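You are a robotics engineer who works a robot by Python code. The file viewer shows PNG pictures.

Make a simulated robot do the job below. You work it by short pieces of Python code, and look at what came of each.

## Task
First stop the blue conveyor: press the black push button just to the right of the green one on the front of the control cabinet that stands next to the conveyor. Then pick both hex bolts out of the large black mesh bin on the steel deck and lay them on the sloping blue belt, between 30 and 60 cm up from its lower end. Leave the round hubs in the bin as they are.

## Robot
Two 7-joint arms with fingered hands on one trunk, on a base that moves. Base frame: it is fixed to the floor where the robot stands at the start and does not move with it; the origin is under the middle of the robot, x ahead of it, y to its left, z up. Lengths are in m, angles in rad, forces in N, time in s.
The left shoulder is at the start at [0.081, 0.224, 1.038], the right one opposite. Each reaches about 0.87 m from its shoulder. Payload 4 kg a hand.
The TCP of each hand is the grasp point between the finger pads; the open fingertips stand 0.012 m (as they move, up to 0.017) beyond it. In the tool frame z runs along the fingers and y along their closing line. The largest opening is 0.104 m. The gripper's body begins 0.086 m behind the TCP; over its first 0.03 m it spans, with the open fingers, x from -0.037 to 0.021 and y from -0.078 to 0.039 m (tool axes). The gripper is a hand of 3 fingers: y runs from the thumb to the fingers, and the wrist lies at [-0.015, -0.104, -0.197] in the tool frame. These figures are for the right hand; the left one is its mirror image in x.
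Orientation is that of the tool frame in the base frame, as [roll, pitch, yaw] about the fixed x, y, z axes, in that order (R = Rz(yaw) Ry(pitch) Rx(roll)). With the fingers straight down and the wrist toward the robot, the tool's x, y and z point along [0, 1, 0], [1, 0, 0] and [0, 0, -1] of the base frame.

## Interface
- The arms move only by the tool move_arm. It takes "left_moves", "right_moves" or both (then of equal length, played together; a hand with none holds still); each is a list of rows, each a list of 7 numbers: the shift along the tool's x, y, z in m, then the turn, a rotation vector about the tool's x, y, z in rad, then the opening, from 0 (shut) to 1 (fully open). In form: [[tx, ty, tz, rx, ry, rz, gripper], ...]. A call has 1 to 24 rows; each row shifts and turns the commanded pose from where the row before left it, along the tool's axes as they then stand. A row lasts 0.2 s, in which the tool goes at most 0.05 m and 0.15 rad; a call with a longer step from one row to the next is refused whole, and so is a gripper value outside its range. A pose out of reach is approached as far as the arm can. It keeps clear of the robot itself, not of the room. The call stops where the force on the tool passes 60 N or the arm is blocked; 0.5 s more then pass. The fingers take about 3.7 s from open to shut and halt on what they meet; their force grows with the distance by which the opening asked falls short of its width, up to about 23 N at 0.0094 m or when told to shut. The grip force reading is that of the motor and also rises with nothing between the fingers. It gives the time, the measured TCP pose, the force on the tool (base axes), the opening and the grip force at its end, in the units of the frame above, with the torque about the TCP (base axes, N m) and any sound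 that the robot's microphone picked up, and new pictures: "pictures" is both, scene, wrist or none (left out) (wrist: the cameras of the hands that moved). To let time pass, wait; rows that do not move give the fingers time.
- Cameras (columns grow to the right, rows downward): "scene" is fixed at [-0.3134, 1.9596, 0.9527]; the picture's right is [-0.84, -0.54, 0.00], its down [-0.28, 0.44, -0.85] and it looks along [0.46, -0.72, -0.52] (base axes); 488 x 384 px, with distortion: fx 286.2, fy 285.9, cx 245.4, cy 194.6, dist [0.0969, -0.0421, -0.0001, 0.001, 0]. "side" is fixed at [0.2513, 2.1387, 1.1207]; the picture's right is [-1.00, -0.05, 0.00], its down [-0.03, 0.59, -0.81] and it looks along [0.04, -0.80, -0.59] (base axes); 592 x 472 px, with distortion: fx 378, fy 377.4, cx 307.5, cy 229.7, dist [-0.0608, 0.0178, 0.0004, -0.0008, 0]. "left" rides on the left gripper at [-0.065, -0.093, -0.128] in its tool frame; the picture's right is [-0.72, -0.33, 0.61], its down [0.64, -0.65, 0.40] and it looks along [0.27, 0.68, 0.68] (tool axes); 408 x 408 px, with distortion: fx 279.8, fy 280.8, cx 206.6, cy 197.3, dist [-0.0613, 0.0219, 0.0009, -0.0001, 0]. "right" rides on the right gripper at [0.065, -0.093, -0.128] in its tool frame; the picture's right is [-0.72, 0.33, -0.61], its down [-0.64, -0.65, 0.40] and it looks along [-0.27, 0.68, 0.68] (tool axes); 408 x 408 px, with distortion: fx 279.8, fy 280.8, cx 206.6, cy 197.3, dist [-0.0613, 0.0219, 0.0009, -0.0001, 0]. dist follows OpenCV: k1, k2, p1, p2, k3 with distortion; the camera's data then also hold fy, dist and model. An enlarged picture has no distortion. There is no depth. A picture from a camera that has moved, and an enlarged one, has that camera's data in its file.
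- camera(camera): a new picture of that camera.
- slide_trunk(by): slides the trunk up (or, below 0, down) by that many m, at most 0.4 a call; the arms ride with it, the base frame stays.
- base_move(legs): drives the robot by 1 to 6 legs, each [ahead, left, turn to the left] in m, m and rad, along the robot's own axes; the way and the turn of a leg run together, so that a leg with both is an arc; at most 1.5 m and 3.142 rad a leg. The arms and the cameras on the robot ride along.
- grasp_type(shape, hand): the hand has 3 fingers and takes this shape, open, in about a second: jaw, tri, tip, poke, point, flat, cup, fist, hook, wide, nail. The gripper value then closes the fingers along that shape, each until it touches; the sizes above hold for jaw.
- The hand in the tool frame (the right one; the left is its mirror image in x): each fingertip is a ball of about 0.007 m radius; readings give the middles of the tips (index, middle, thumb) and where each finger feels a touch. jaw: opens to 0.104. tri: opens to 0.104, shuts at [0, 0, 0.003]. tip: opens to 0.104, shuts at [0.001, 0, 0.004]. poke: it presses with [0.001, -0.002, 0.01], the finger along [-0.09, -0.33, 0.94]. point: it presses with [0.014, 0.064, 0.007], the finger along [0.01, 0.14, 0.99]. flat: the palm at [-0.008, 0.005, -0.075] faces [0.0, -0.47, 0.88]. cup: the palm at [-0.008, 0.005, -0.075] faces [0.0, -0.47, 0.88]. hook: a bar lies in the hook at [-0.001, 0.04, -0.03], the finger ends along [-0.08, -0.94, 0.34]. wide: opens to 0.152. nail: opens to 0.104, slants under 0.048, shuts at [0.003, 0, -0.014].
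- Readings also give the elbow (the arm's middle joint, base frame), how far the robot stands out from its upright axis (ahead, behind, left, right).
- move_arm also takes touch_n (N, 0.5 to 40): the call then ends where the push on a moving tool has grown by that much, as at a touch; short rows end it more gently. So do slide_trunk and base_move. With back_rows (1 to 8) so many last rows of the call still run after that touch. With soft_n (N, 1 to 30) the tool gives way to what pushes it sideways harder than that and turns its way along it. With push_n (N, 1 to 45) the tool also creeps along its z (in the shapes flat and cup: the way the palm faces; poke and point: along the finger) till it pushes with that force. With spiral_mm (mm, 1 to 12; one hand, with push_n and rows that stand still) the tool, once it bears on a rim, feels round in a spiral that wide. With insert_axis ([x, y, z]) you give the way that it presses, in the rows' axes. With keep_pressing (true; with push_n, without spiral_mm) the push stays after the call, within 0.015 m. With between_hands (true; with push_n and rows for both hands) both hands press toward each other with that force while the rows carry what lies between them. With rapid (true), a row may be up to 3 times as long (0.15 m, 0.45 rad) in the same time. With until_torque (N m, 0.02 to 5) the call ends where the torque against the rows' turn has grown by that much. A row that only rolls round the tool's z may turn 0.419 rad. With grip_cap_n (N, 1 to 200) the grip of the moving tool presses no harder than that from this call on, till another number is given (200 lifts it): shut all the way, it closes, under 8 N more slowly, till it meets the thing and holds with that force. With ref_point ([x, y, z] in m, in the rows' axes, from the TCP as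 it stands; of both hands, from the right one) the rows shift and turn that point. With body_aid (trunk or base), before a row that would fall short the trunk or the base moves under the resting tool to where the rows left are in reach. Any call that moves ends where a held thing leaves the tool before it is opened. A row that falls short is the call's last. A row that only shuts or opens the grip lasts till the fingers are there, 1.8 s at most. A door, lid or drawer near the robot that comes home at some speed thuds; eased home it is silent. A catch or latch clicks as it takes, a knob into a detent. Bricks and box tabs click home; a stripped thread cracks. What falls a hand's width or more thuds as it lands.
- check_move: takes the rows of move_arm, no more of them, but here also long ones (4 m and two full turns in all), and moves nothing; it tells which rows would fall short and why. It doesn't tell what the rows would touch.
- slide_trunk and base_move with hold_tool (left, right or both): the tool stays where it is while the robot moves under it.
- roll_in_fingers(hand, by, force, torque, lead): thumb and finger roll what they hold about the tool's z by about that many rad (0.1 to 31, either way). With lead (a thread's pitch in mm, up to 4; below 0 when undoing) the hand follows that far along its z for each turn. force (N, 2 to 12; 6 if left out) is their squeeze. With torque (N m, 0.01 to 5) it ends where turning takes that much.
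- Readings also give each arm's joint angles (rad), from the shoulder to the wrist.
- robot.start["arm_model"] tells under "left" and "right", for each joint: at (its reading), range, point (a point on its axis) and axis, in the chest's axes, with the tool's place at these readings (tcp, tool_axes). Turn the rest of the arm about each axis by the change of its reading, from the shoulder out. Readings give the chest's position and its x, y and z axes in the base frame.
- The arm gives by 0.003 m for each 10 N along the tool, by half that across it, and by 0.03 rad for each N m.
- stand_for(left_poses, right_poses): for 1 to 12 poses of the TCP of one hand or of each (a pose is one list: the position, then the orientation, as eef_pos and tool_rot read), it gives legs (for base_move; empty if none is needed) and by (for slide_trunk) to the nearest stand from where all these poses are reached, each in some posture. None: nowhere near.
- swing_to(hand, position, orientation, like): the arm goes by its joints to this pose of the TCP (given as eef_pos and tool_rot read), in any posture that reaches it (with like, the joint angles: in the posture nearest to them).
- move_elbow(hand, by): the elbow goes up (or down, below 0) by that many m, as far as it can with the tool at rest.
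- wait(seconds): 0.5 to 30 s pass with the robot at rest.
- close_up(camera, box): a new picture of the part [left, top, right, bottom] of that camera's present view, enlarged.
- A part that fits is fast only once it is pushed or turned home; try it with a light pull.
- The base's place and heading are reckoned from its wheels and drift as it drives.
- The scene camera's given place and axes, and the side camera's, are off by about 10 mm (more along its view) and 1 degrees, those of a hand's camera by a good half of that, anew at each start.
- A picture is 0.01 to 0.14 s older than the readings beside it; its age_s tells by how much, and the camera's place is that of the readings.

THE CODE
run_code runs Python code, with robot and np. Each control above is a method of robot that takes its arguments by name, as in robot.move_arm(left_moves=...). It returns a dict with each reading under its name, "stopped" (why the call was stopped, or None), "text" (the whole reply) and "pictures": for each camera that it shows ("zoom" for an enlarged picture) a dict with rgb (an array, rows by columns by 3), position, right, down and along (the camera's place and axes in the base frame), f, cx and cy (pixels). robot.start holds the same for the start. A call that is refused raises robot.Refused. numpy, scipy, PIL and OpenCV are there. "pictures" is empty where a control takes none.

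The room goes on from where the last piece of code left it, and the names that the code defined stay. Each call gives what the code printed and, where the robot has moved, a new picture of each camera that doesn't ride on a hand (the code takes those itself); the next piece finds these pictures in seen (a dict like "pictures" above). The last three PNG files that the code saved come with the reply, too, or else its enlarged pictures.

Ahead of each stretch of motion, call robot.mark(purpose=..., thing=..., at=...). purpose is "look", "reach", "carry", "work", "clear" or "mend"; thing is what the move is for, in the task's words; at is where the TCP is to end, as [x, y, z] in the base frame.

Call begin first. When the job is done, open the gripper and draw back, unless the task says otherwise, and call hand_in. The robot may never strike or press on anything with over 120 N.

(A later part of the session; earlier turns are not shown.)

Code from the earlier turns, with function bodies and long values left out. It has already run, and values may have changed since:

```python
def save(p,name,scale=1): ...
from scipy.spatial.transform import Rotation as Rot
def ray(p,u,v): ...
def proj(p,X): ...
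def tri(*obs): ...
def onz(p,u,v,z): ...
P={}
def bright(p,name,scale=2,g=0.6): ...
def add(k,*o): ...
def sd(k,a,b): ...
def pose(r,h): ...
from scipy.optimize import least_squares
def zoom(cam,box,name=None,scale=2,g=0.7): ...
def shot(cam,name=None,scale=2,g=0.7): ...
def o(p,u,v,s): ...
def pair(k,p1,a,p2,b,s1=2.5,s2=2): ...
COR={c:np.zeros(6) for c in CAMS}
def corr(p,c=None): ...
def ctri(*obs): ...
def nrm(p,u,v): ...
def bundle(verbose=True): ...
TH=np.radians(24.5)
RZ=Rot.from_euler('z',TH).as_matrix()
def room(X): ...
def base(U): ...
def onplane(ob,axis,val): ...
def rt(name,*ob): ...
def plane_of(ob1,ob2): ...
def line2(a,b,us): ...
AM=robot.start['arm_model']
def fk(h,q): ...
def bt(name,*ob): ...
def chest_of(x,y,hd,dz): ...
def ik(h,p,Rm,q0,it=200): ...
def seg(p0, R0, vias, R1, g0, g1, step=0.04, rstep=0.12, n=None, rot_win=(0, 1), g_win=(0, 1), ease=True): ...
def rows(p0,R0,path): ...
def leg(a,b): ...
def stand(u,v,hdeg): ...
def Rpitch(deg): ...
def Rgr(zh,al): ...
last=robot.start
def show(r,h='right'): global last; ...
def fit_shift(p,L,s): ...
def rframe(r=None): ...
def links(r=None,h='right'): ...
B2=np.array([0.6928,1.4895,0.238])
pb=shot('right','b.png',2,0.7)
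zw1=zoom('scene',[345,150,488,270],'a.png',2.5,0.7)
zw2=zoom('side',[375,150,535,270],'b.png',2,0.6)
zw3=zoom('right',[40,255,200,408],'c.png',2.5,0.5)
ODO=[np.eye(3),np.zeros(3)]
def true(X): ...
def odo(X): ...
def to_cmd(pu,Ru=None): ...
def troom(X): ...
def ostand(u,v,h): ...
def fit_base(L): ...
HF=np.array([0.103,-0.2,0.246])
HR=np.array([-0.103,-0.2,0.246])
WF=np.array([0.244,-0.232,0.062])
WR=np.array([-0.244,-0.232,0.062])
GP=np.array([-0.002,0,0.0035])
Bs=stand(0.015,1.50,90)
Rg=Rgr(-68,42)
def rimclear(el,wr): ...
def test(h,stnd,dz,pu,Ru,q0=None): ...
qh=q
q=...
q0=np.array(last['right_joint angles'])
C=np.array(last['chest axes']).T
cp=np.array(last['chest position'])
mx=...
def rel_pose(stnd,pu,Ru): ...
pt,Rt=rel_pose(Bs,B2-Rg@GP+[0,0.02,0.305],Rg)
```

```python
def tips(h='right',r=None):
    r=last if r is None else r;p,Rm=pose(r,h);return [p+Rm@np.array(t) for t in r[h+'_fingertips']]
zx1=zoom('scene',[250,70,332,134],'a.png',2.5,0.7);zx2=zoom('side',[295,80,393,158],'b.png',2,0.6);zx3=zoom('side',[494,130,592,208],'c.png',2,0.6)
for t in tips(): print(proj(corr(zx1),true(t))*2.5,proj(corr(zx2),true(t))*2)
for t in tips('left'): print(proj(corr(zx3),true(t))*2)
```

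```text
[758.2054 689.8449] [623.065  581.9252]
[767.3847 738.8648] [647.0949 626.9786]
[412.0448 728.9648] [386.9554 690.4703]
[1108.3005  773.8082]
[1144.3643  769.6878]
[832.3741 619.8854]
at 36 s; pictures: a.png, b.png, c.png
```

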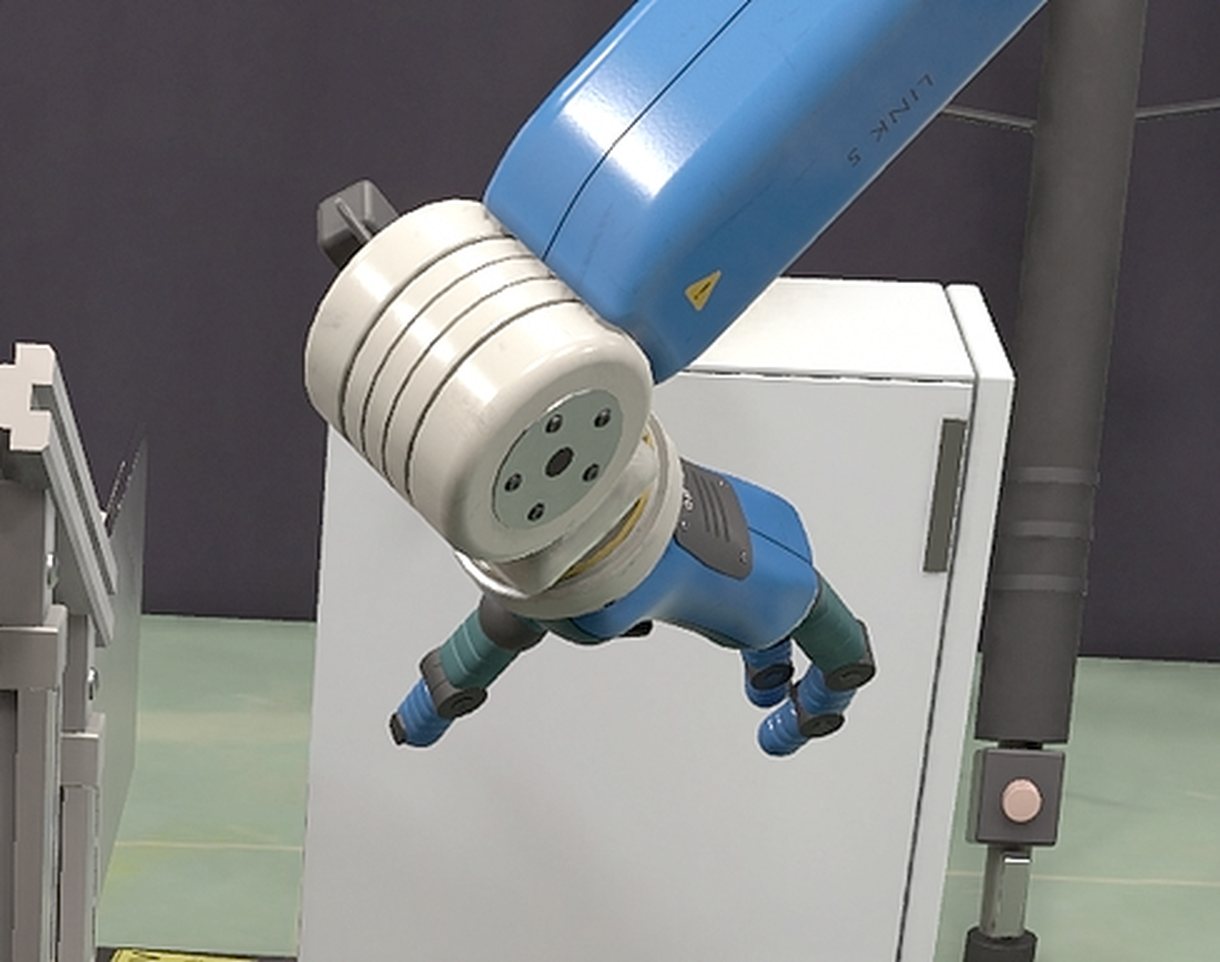

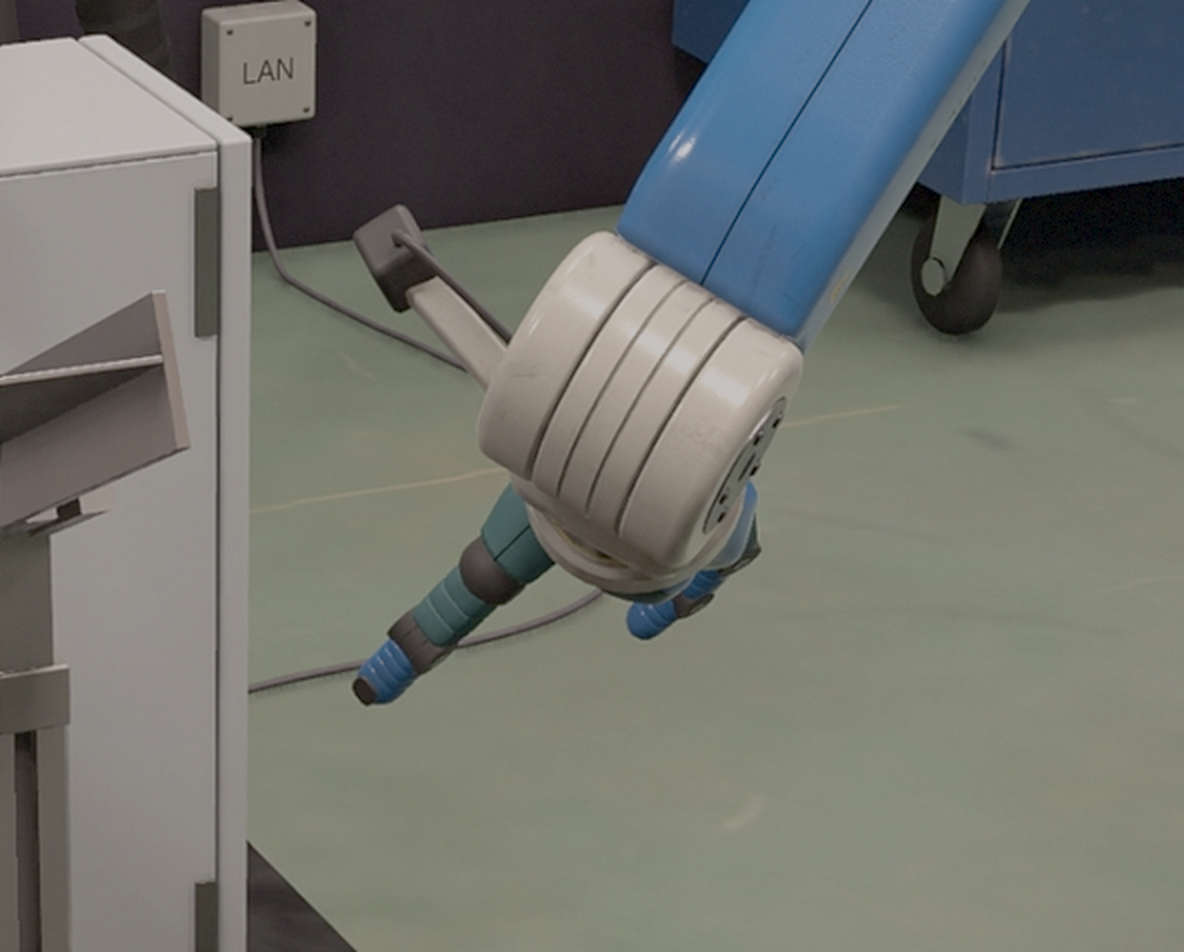

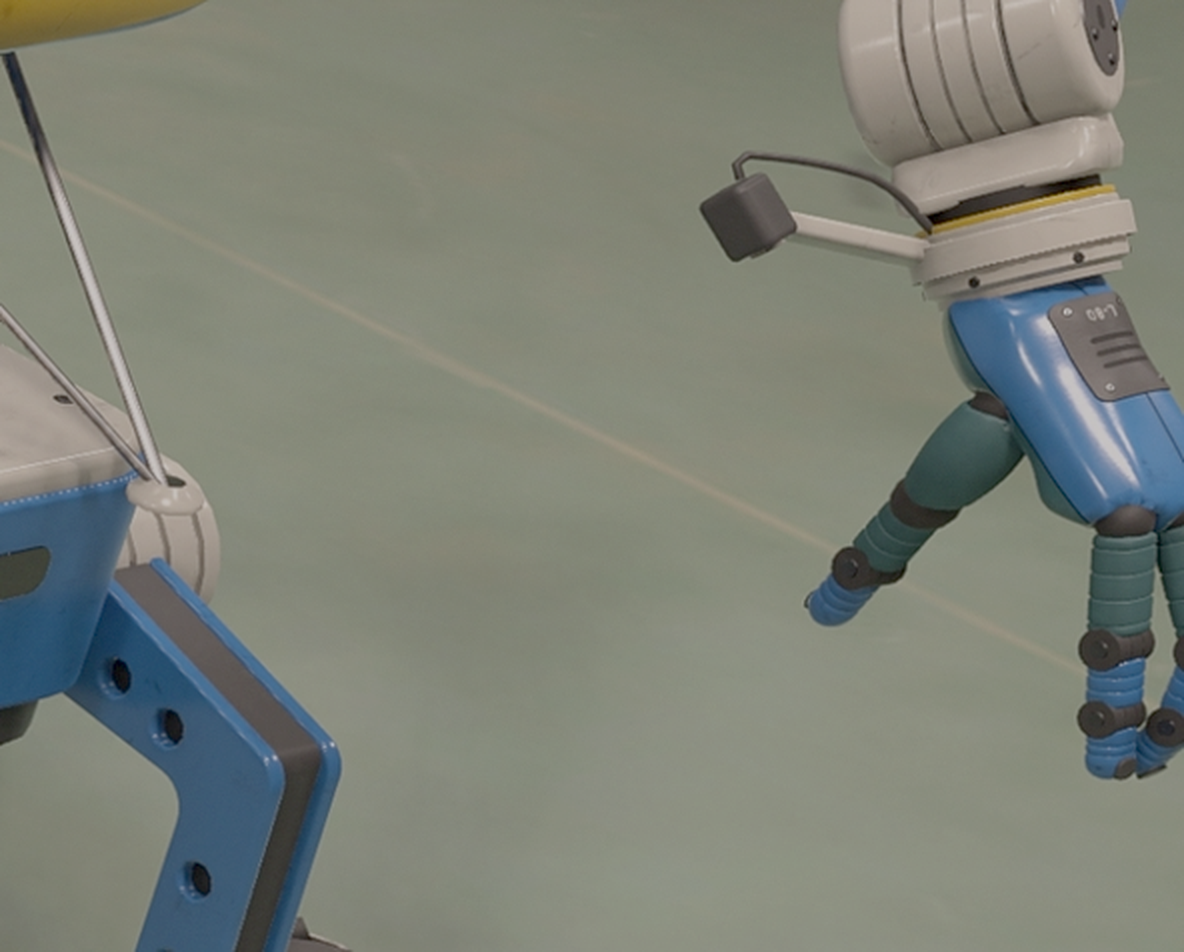

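```python
c0,Rb=rframe();rb=lambda X:Rb.T@(X-c0)
tr=tips();tl_=tips('left')
fit_base([(HF,o(zw1,384,339,2.5)),(HR,o(zw1,304,181,2.5)),(WF,o(zw1,314,722,2.5)),(WR,o(zw1,160,304,2.5)),(HF,o(zw2,454,326,2)),(WF,o(zw2,490,686,2)),(WR,o(zw2,99,326,2)),
 (rb(tr[1]),o(zx1,778,736,2.5)),(rb(tr[2]),o(zx1,416,724,2.5)),(rb(tr[1]),o(zx2,645,620,2)),(rb(tr[2]),o(zx2,379,683,2)),(rb(tl_[2]),o(zx3,830,605,2)),(rb(tl_[0]),o(zx3,1108,758,2))])
lg=leg(last['robot x, y, heading'],ostand(0.015,1.50,90));print(lg)
show(robot.base_move(legs=[lg]));print(troom(last['right_eef_pos']),troom(rframe()[0]))
ph=shot('right','a.png',2.5,0.7)
for b in ('b1top','b2top'): print(proj(corr(ph),odo(P[b]))*2.5)
```

```text
true room [-0.2015  0.563   0.    ] 88.7764942222185 odom [-0.2119  0.568   0.    ] 89.74778434908615 [ 1.2 -2.9  0.6 -2.7 -1.6 -1.3 -0.5 -0.6  0.6 -3.7 -0.  -1.2 -0.5 -1.5 -1.8  0.1  1.2  1.   1.2  1.4  4.6  1.5 -1.8  4.5 -3.3  4.5]
[0.9392967798328126, -0.2065218365651064, 0.021354204239461216]
t 47.4 stopped stopped in leg 1: the robot was blocked (the scanner: something stands in the base's way); the commanded pose is now the measured one pos [-0.0086, 1.6341, 0.549] room [0.6698 1.4905 0.549 ] F [-0.3, -0.4, -0.8] w 0.0973 gf 0.0
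  q [-0.3, 2.196, -1.059, 1.417, -0.773, 1.566, 0.461] elbow room [0.4951 1.5856 0.8741] base [-0.62, 1.3431, 2.002] trunk [-0.13, 0.81] out [0.5, 0.348, 0.6, 0.782]
[0.6957 1.4704 0.549 ] [0.0186 1.4706 0.    ]
[442.2897 896.9263]
[549.5142 970.684 ]
at 48 s; pictures: scene, side, a.png
```

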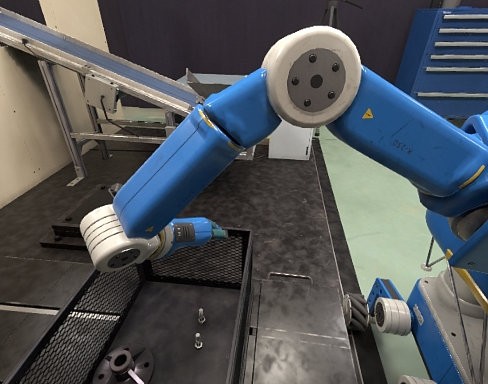

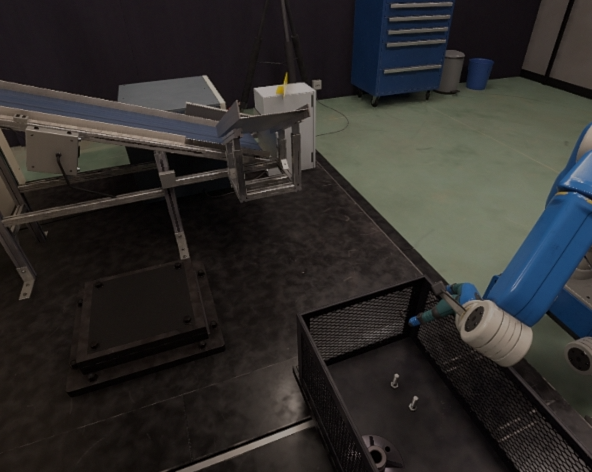

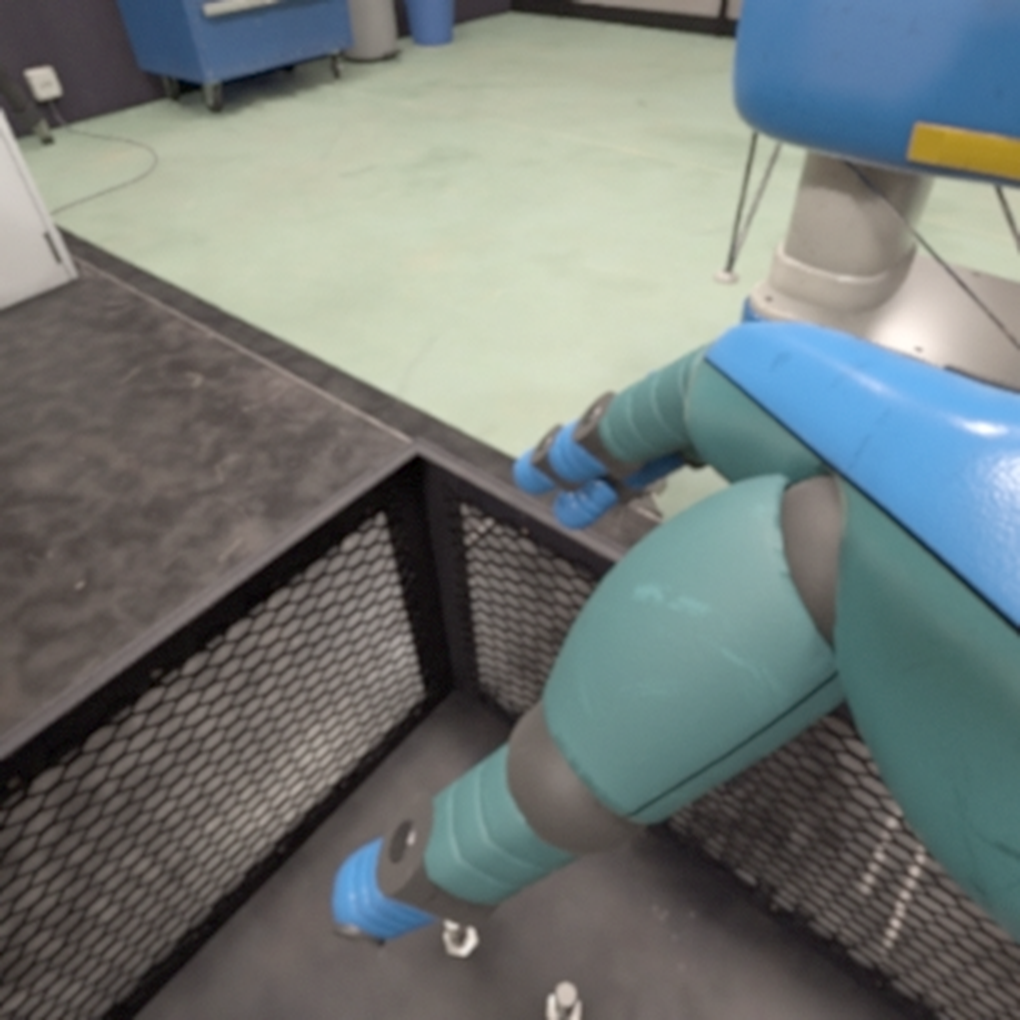

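```python
zy1=zoom('scene',[165,200,247,264],'a.png',2.5,0.7);zy2=zoom('side',[395,265,493,343],'b.png',2,0.6)
for t in tips(): print(proj(corr(zy1),true(t))*2.5,proj(corr(zy2),true(t))*2,proj(corr(ph),t)*2.5)
zy3=zoom('scene',[320,270,465,384],'c.png',2.5,0.6)
c0,Rb=rframe()
for W in (HR,WR,HF): print(proj(corr(zy3),true(c0+Rb@W))*2.5)
print(last['text'])
```

```text
[763.9764 509.8602] [629.8764 347.7645] [537.9362 472.5739]
[775.3156 629.8278] [678.0561 437.2864] [576.1645 510.8792]
[-72.7241 681.4136] [270.7094 749.4341] [388.7949 878.1878]
[505.3784 400.9422]
[228.4841 375.9176]
[ 705.8426 1102.5112]
t: 47.4
left_eef_pos: [-1.0271, 1.6249, 0.341]
left_tool_rot: [3.139, 0.002, -2.709]
left_force: [0.3, 0.9, 0.2]
left_moment: [0.04, 0.04, 0.0]
left_grip_width: 0.1039
left_gripper_force: 0.1
left_shape: jaw
left_fingertips: [[-0.0064, 0.0582, 0.0028], [0.0108, 0.0593, 0.0041], [-0.0004, -0.059, 0.0023]]
left_joint angles: [0.155, 1.183, -0.693, 2.346, 0.337, -1.197, 1.145]
left_elbow: [-1.1396, 1.2484, 0.5825]
right_eef_pos: [-0.0086, 1.6341, 0.549]
right_tool_rot: [-3.136, -0.731, -0.761]
right_force: [-0.3, -0.4, -0.8]
right_moment: [0.0, -0.02, -0.01]
right_grip_width: 0.0973
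right_gripper_force: 0.0
right_shape: jaw
right_fingertips: [[0.0064, 0.0592, 0.0028], [-0.011, 0.0583, 0.0031], [-0.0005, -0.059, 0.0008]]
right_joint angles: [-0.3, 2.196, -1.059, 1.417, -0.773, 1.566, 0.461]
right_elbow: [-0.207, 1.6482, 0.8741]
trunk travel left (down, up): [-0.13, 0.81]
robot x, y, heading: [-0.62, 1.3431, 2.002]
stands out: [0.5, 0.348, 0.6, 0.782]
chest position: [-0.6362, 1.339, 0.7183]
chest axes: [[-0.4184, 0.9083, -0.0007], [-0.908, -0.4183, -0.0226], [-0.0209, -0.0088, 0.9997]]
stops so far: 1
stopped in leg 1: the robot was blocked (the scanner: something stands in the base's way); the commanded pose is now the measured one
at 51 s; pictures: a.png, b.png, c.png
```

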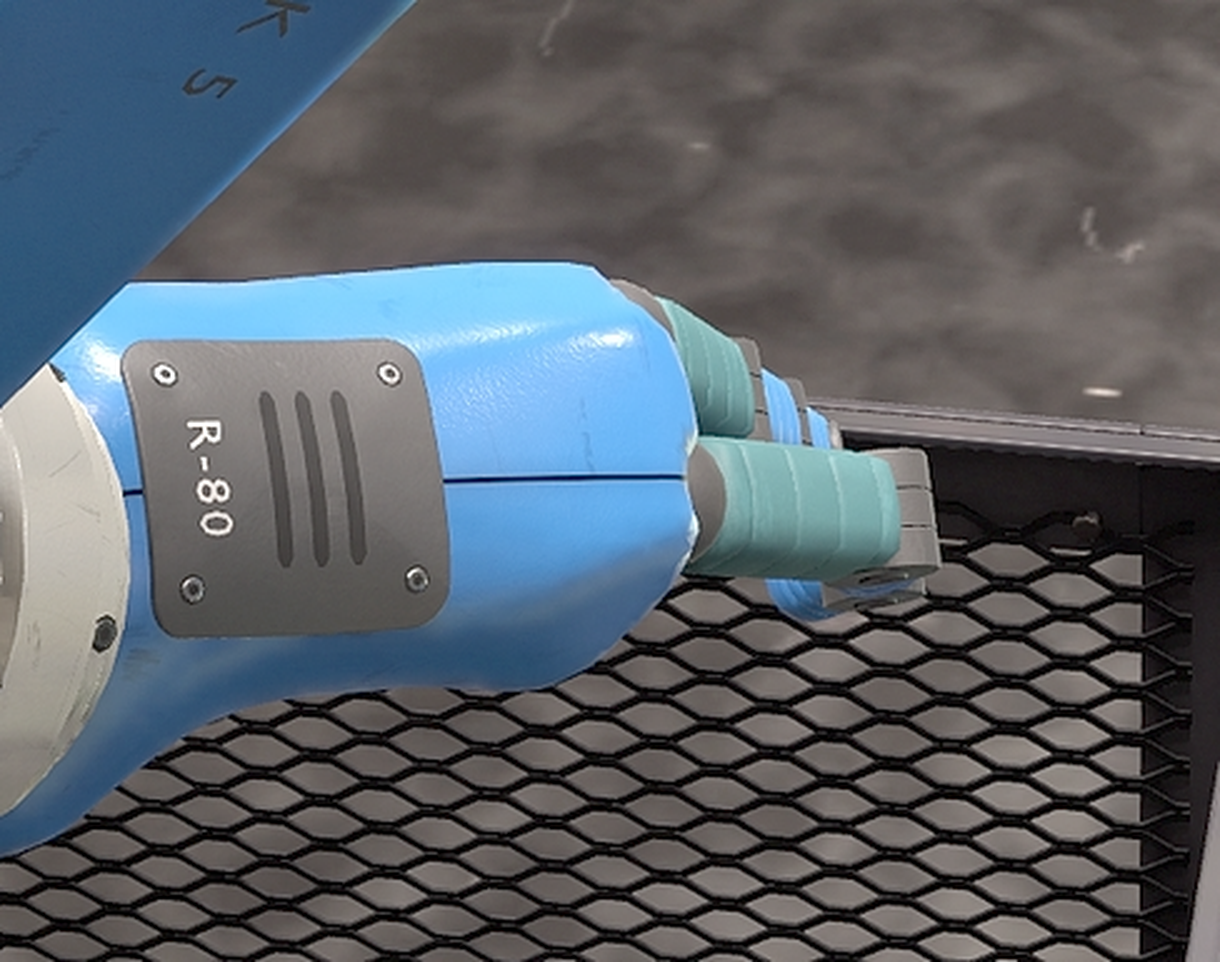

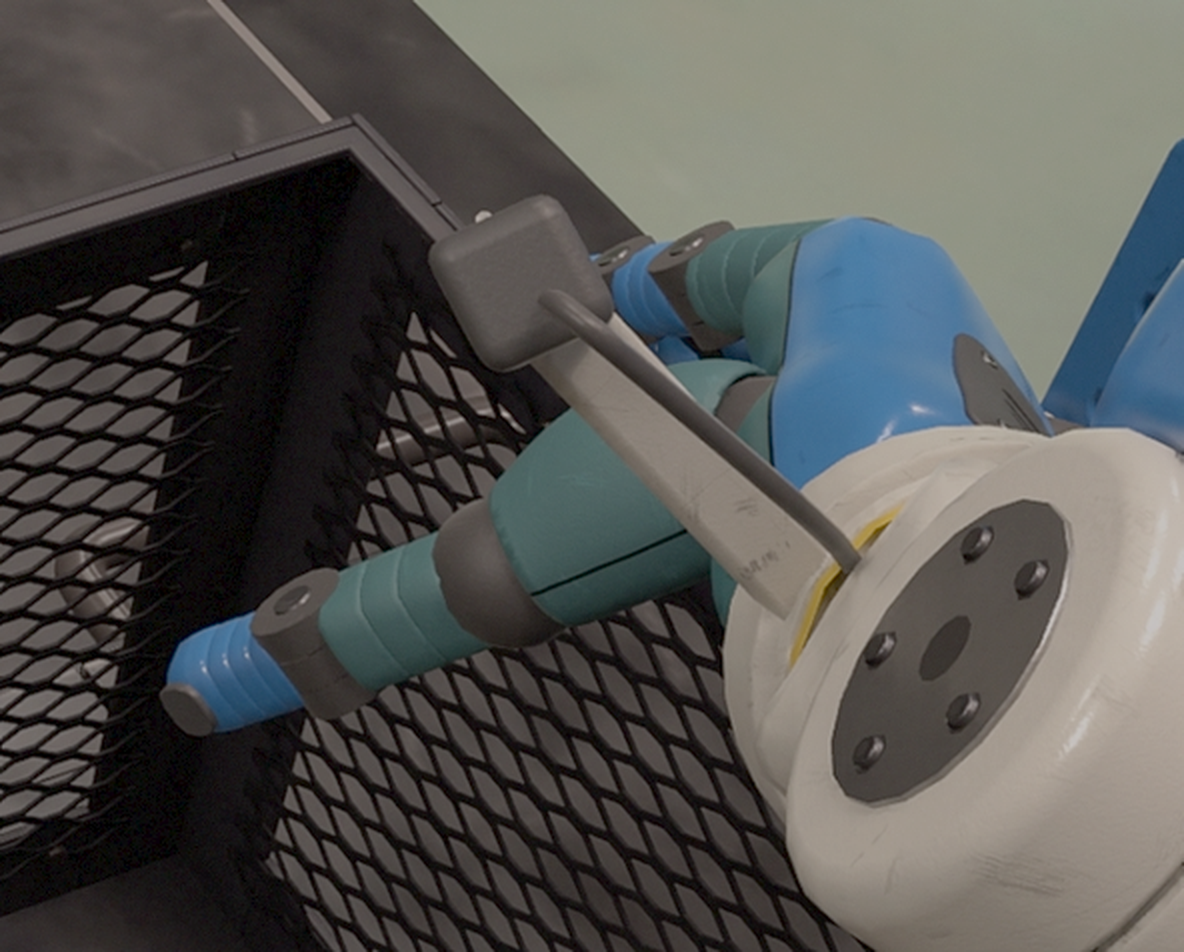

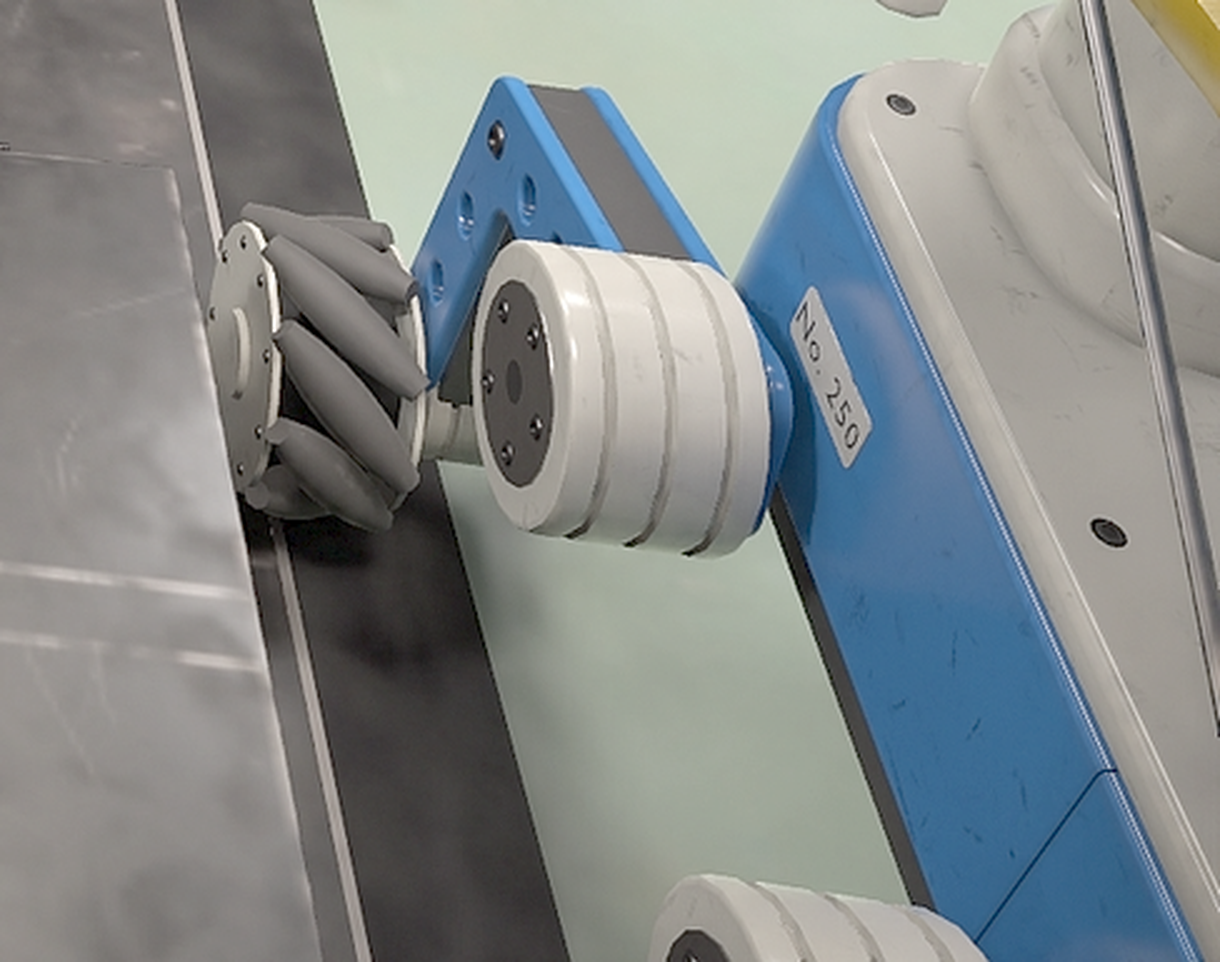

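```python
def fit_odo(fixed,hand,sr=0.006,sy=0.01):
    # fixed: (point in odom frame, obs in fixed cam); hand: (true point, obs in hand cam)
    pc_=np.array(last['right_eef_pos']);R0,t0=ODO[0].copy(),ODO[1].copy();tc=R0@pc_+t0
    def mk(x):
        Rn=Rot.from_rotvec(x[3:]).as_matrix()@R0;return Rn,tc+x[:3]-Rn@pc_
    def d3(ob,X):
        o_,r=ray(corr(ob[0]),*ob[1:]);v=X-o_;return v-r*(v@r),np.linalg.norm(v)
    def f(x):
        Rn,tn=mk(x);r=[d3(ob,Rn@X+tn)[0]/0.001 for X,ob in fixed]
        for X,ob in hand:
            e,dist=d3(ob,Rn.T@(X-tn));r.append(e/(0.0005+0.004*dist))
        return np.concatenate(r+[x[3:]/[sr,sr,sy],x[:3]/0.03])
    s=least_squares(f,np.zeros(6));ODO[0],ODO[1]=mk(s.x)
    print('shift',room(s.x[:3]),'rot',np.degrees(room(s.x[3:])),'res',np.round(np.linalg.norm(s.fun[:-6].reshape(-1,3),axis=1),1),'TCP',troom(pc_))
tr=tips()
fx=[(tr[1],o(zy1,812,572,2.5)),(tr[2],o(zy2,213,680,2))]
hd=[(P['bin_r'],o(ph,418,456,2.5)),(P['b2top'],o(ph,565,994,2.5)),(base([0.7026,1.4195,0.2141]),o(ph,460,937,2.5)),(P['speck'],o(ph,79,586,2.5))]
sv=[ODO[0].copy(),ODO[1].copy()]
fit_odo(fx,[]);ODO[:]=[a.copy() for a in sv]
fit_odo([],hd);ODO[:]=[a.copy() for a in sv]
fit_odo(fx,hd)
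```

```text
shift [-0.0017 -0.0175 -0.0034] rot [ 0.0048 -0.0122 -0.0356] res [0.1 0.1] TCP [0.694  1.4529 0.5456]
shift [-0.0037 -0.0127 -0.0006] rot [ 0.1382  0.0613 -0.5404] res [0.3 0.2 0.3 0.8] TCP [0.692  1.4577 0.5484]
shift [-0.0018 -0.0152 -0.0014] rot [ 0.3283  0.2585 -0.7657] res [0.4 1.1 1.  0.6 0.7 0.1] TCP [0.6939 1.4552 0.5476]
at 51 s; pictures: none, as the robot has not moved
```

```python
def tlinks():
    w=np.array([troom(base(x)) for x in links()]);print('  sh',w[1],'el',w[3],'wr',w[5],'rim %.3f'%rimclear(w[3],w[5]),'d %.3f'%np.linalg.norm(w[5]-w[1]),'TCP',troom(last['right_eef_pos']));return w
G=[1.0]
def go(vias,Ru,g,check=True,call={},**kw):
    p,Rm=pose(last,'right');R1=Rm if Ru is None else ODO[0].T@RZ@Ru
    rm=rows(p,Rm,seg(p,Rm,[to_cmd(v) for v in vias],R1,G[0],g,**kw))
    if check:
        c=robot.check_move(right_moves=rm)
        if 'every row is in reach' not in c['text']: print(c['text']);raise RuntimeError('short')
    show(robot.move_arm(right_moves=rm,**call));G[0]=g;return tlinks()
T2=B2-Rg@GP
robot.mark(purpose='reach',thing='first hex bolt',at=[float(a) for a in to_cmd(T2)])
w=go([T2+[0,0,0.2],T2+[0,0,0.12]],Rg,0.4)
ph1=shot('right','a.png',2.5,0.7)
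for b in ('b1top','b2top'): print(proj(corr(ph1),odo(P[b]))*2.5)
print(last['right_fingertips'])
```

```text
t 53.1 stopped None pos [-0.0223, 1.6656, 0.3633] room [0.6704 1.5249 0.3633] F [-0.3, -0.8, -0.2] w 0.0399 gf 0.1
  q [-0.15, 1.604, -0.846, 1.121, -1.225, 1.658, 0.738] elbow room [0.5402 1.5553 0.6996] base [-0.62, 1.3432, 2.002] trunk [-0.13, 0.81] out [0.5, 0.348, 0.6, 0.775]
  sh [0.2249 1.5295 0.7203] el [0.5462 1.5249 0.7163] wr [0.7367 1.6635 0.4976] rim 0.145 d 0.574 TCP [0.6947 1.4905 0.3621]
[361.8293 710.2004]
[512.9813 803.5356]
[[0.0058, 0.0265, 0.0036], [-0.0108, 0.028, 0.0041], [-0.0001, -0.0276, 0.0034]]
at 53 s; pictures: scene, side, a.png
```

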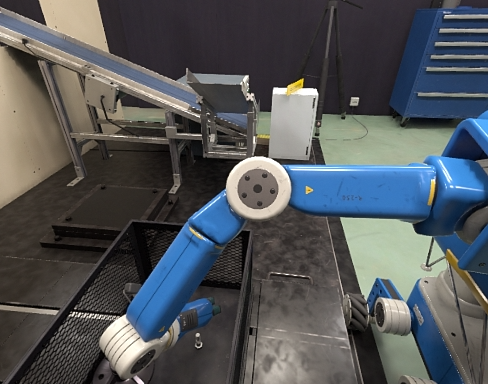

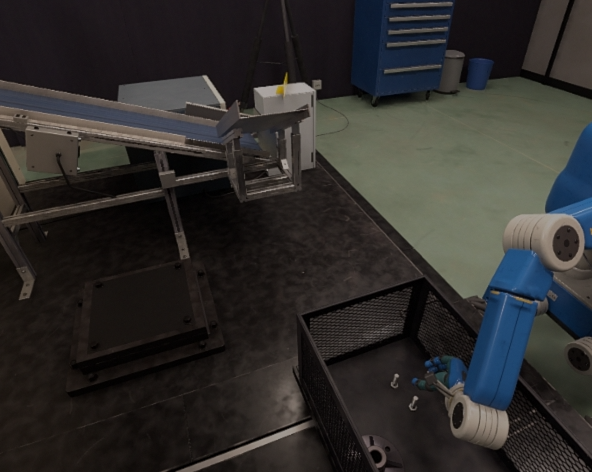

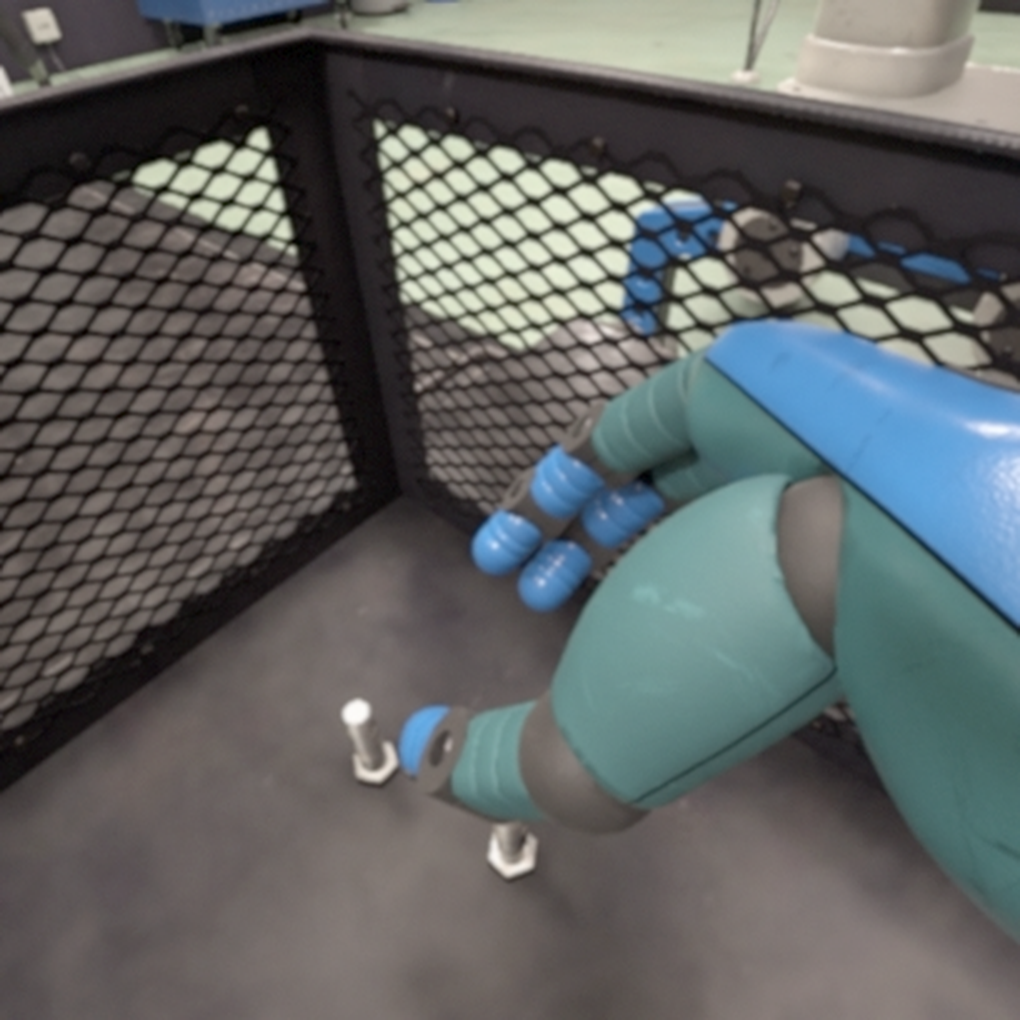

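```python
H1=base([0.7026,1.4195,0.2141]);H2=base([0.6927,1.4896,0.2141])
hd1=[(P['b1top'],o(ph1,357,712,2.5)),(H1,o(ph1,374,760,2.5)),(H2,o(ph1,512,851,2.5)),(P['bin_r'],o(ph1,316,38,2.5))]
fit_odo(fx,hd+hd1)
show(robot.slide_trunk(by=-0.075));tlinks()
ph2=zoom('right',[110,170,290,350],'a.png',2.5,0.7)
zy1=zoom('scene',[160,290,242,354],'b.png',2.5,0.7);zy2=zoom('side',[370,355,468,433],'c.png',2,0.6)
for b in (P['b1top'],H1,P['b2top'],H2): print(proj(corr(ph2),odo(b))*2.5)
for t in tips(): print(proj(corr(zy1),true(t))*2.5,proj(corr(zy2),true(t))*2,proj(corr(ph2),t)*2.5)
```

```text
shift [-0.0008  0.0004 -0.0001] rot [ 0.1804  0.2491 -0.0408] res [0.2 0.9 0.7 0.3 0.7 0.8 0.4 0.7 0.6 0.1] TCP [0.6939 1.491  0.362 ]
t 54.6 stopped None pos [-0.0235, 1.6649, 0.2889] room [0.669  1.5247 0.2889] F [-0.1, 0.7, -1.1] w 0.0399 gf 0.1
  q [-0.155, 1.611, -0.85, 1.136, -1.218, 1.649, 0.745] elbow room [0.5391 1.5555 0.6276] base [-0.62, 1.3432, 2.002] trunk [-0.055, 0.885] out [0.5, 0.348, 0.599, 0.775]
  sh [0.2259 1.5307 0.6482] el [0.5472 1.5256 0.6449] wr [0.7344 1.6641 0.4234] rim 0.096 d 0.572 TCP [0.6918 1.4915 0.2877]
[ 88.0136 379.6555]
[149.2443 540.0121]
[501.2185 609.3794]
[516.6214 761.7552]
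[702.7443 492.1993] [629.8379 329.8976] [528.9836 268.6124]
[725.8202 593.9341] [674.5928 396.0881] [625.5914 342.7284]
[385.3005 601.7781] [493.7471 529.1516] [395.4934 686.4789]
at 55 s; pictures: scene, side, a.png, b.png, c.png
```

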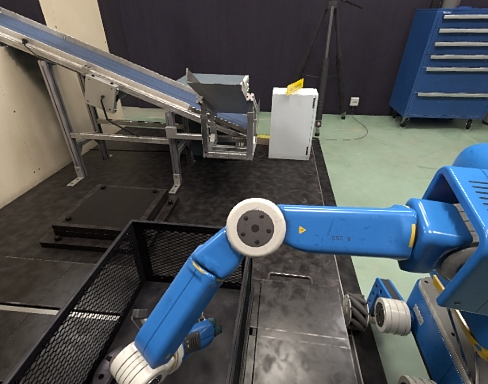

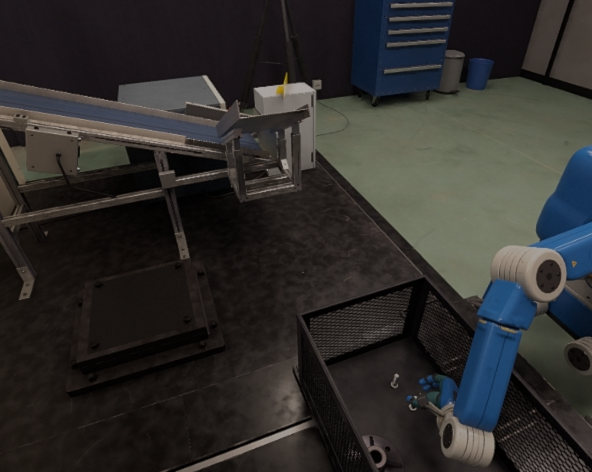

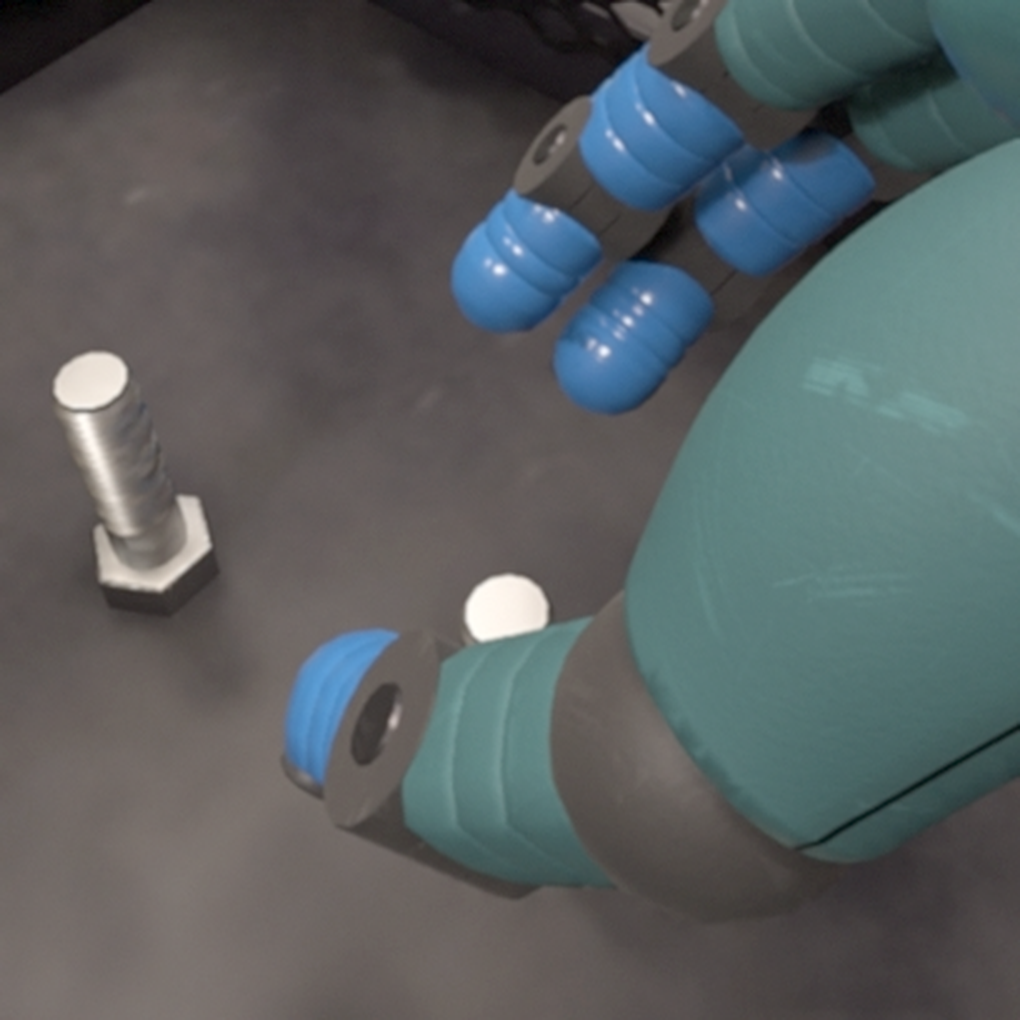

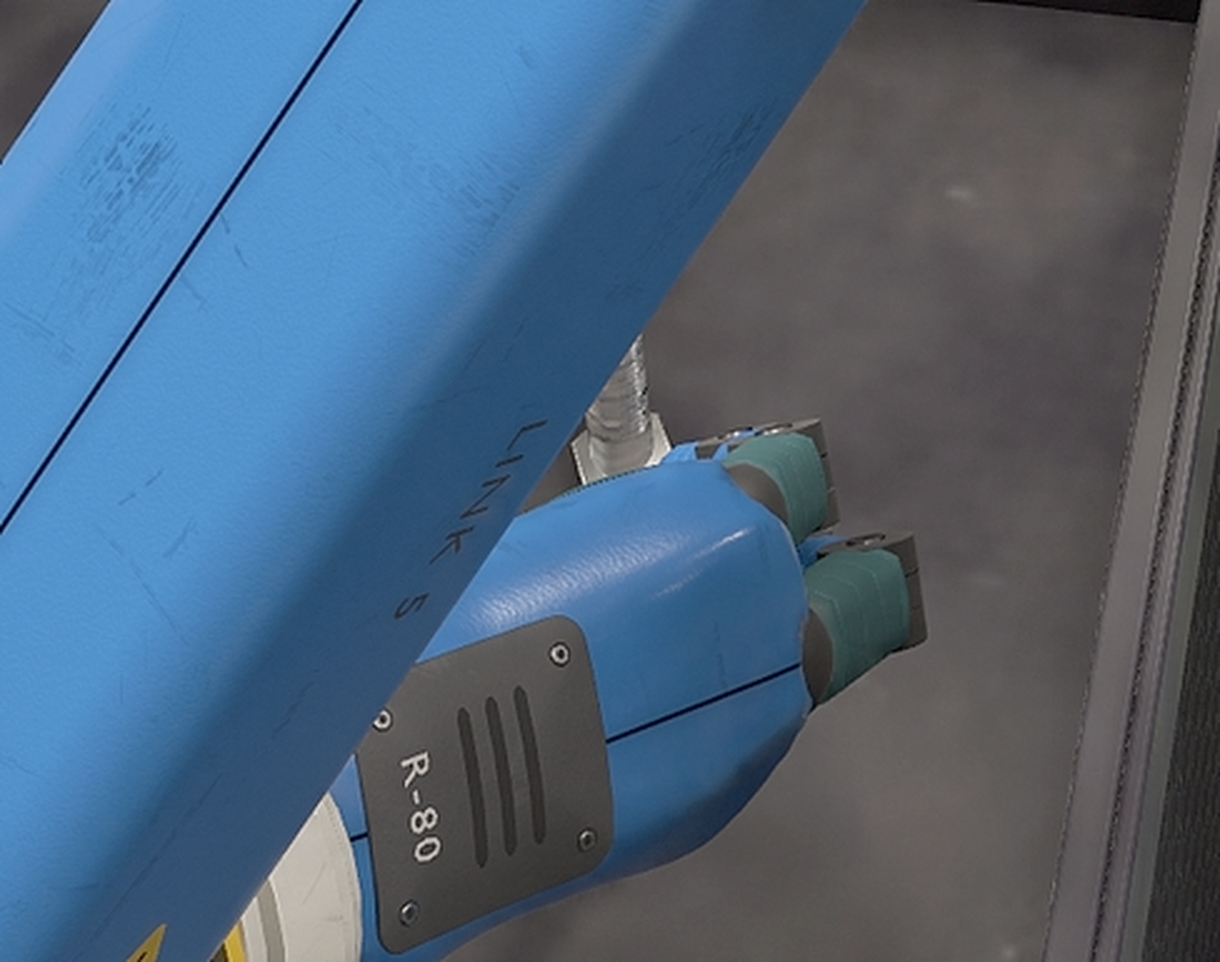

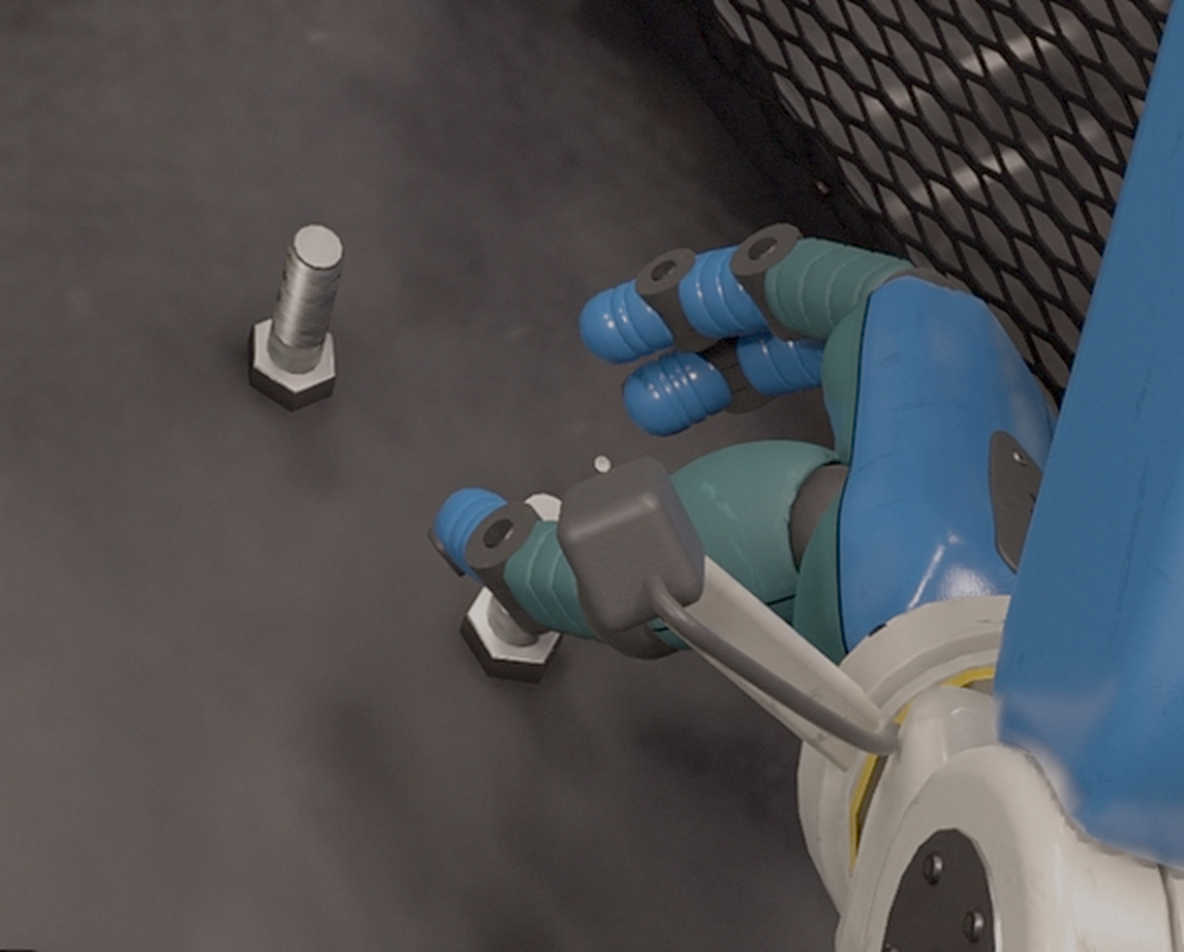

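```python
def fit_all(fixed,hand,own,sr=0.006,sy=0.01):
    pc_=np.array(last['right_eef_pos']);R0,t0=ODO[0].copy(),ODO[1].copy();tc=R0@pc_+t0;c0_=COR['right'].copy()
    def mk(x):
        Rn=Rot.from_rotvec(x[3:6]).as_matrix()@R0;return Rn,tc+x[:3]-Rn@pc_
    def d3(ob,X,c=None):
        o_,r=ray(corr(ob[0],c),*ob[1:]);v=X-o_;return v-r*(v@r),np.linalg.norm(v)
    def f(x):
        Rn,tn=mk(x);c=c0_+x[6:];r=[d3(ob,Rn@X+tn)[0]/0.0008 for X,ob in fixed]
        for X,ob in hand:
            e,dist=d3(ob,Rn.T@(X-tn),c);r.append(e/(0.0003+0.002*dist))
        r+=[d3(ob,X,c)[0]/0.0006 for X,ob in own]
        return np.concatenate(r+[x[3:6]/[sr,sr,sy],x[:3]/0.03,x[6:9]/0.006,x[9:]/0.004])
    s=least_squares(f,np.zeros(12));ODO[0],ODO[1]=mk(s.x);COR['right']=c0_+s.x[6:]
    print('shift',room(s.x[:3]),'rot',np.degrees(room(s.x[3:6])),'cam',np.degrees(COR['right'][:3]),COR['right'][3:],'\nres',np.round(np.linalg.norm(s.fun[:-12].reshape(-1,3),axis=1),1),'TCP',troom(pc_))
tr=tips()
fx2=[(tr[0],o(zy2,614,327,2)),(tr[1],o(zy2,657,401,2)),(tr[2],o(zy2,474,528,2))]
hd2=[(P['b1top'],o(ph2,92,381,2.5)),(H1,o(ph2,151,536,2.5)),(P['b2top'],o(ph2,507,611,2.5))]
own=[(tr[0],o(ph2,505,279,2.5)),(tr[1],o(ph2,606,362,2.5))]
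fit_all(fx+fx2,hd+hd1+hd2,own)
w=go([T2+[0,0,0.03],T2],Rg,0.34,step=0.015)
ph3=zoom('right',[140,170,270,300],'a.png',2.5,0.7);zy2=zoom('side',[370,365,468,443],'c.png',2,0.6)
p,Rm=pose(last,'right');print('bolt in tool',Rm.T@(to_cmd(B2)-p),last['right_fingertips'])
for b in (P['b2top'],H2): print(proj(corr(ph3),odo(b))*2.5)
for t in tips(): print(proj(corr(zy2),true(t))*2,proj(corr(ph3),t)*2.5)
```

```text
shift [ 0.0023 -0.0019 -0.0014] rot [-0.1139 -0.3886  0.0909] cam [0.1172 0.4248 0.2173] [ 0.0047 -0.0029 -0.0051] 
res [0.8 0.5 0.9 1.1 1.  0.7 0.8 1.2 0.9 0.7 1.5 1.2 0.6 0.3 0.9 0.8 0.8 1.3] TCP [0.6941 1.4896 0.2862]
t 55.7 stopped None pos [-0.0246, 1.6647, 0.2428] room [0.668  1.525  0.2428] F [0.6, -0.1, 0.7] w 0.0357 gf 0.0
  q [-0.089, 1.475, -0.878, 1.009, -1.299, 1.649, 0.721] elbow room [0.5341 1.5595 0.587 ] base [-0.62, 1.3432, 2.002] trunk [-0.055, 0.885] out [0.5, 0.348, 0.599, 0.773]
  sh [0.2251 1.5307 0.6416] el [0.5434 1.5287 0.5971] wr [0.7343 1.663  0.3761] rim 0.064 d 0.589 TCP [0.6929 1.4902 0.2401]
bolt in tool [-0.0009  0.0004  0.002 ] [[0.0054, 0.0245, 0.0045], [-0.0111, 0.025, 0.0033], [-0.0004, -0.0265, 0.0024]]
[416.6092 546.3138]
[443.5109 838.7039]
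[571.1631 340.3354] [455.0534 428.0041]
[617.9899 406.8051] [598.2174 531.3071]
[455.3832 529.0586] [291.2255 975.2795]
at 56 s; pictures: scene, side, a.png, c.png
```

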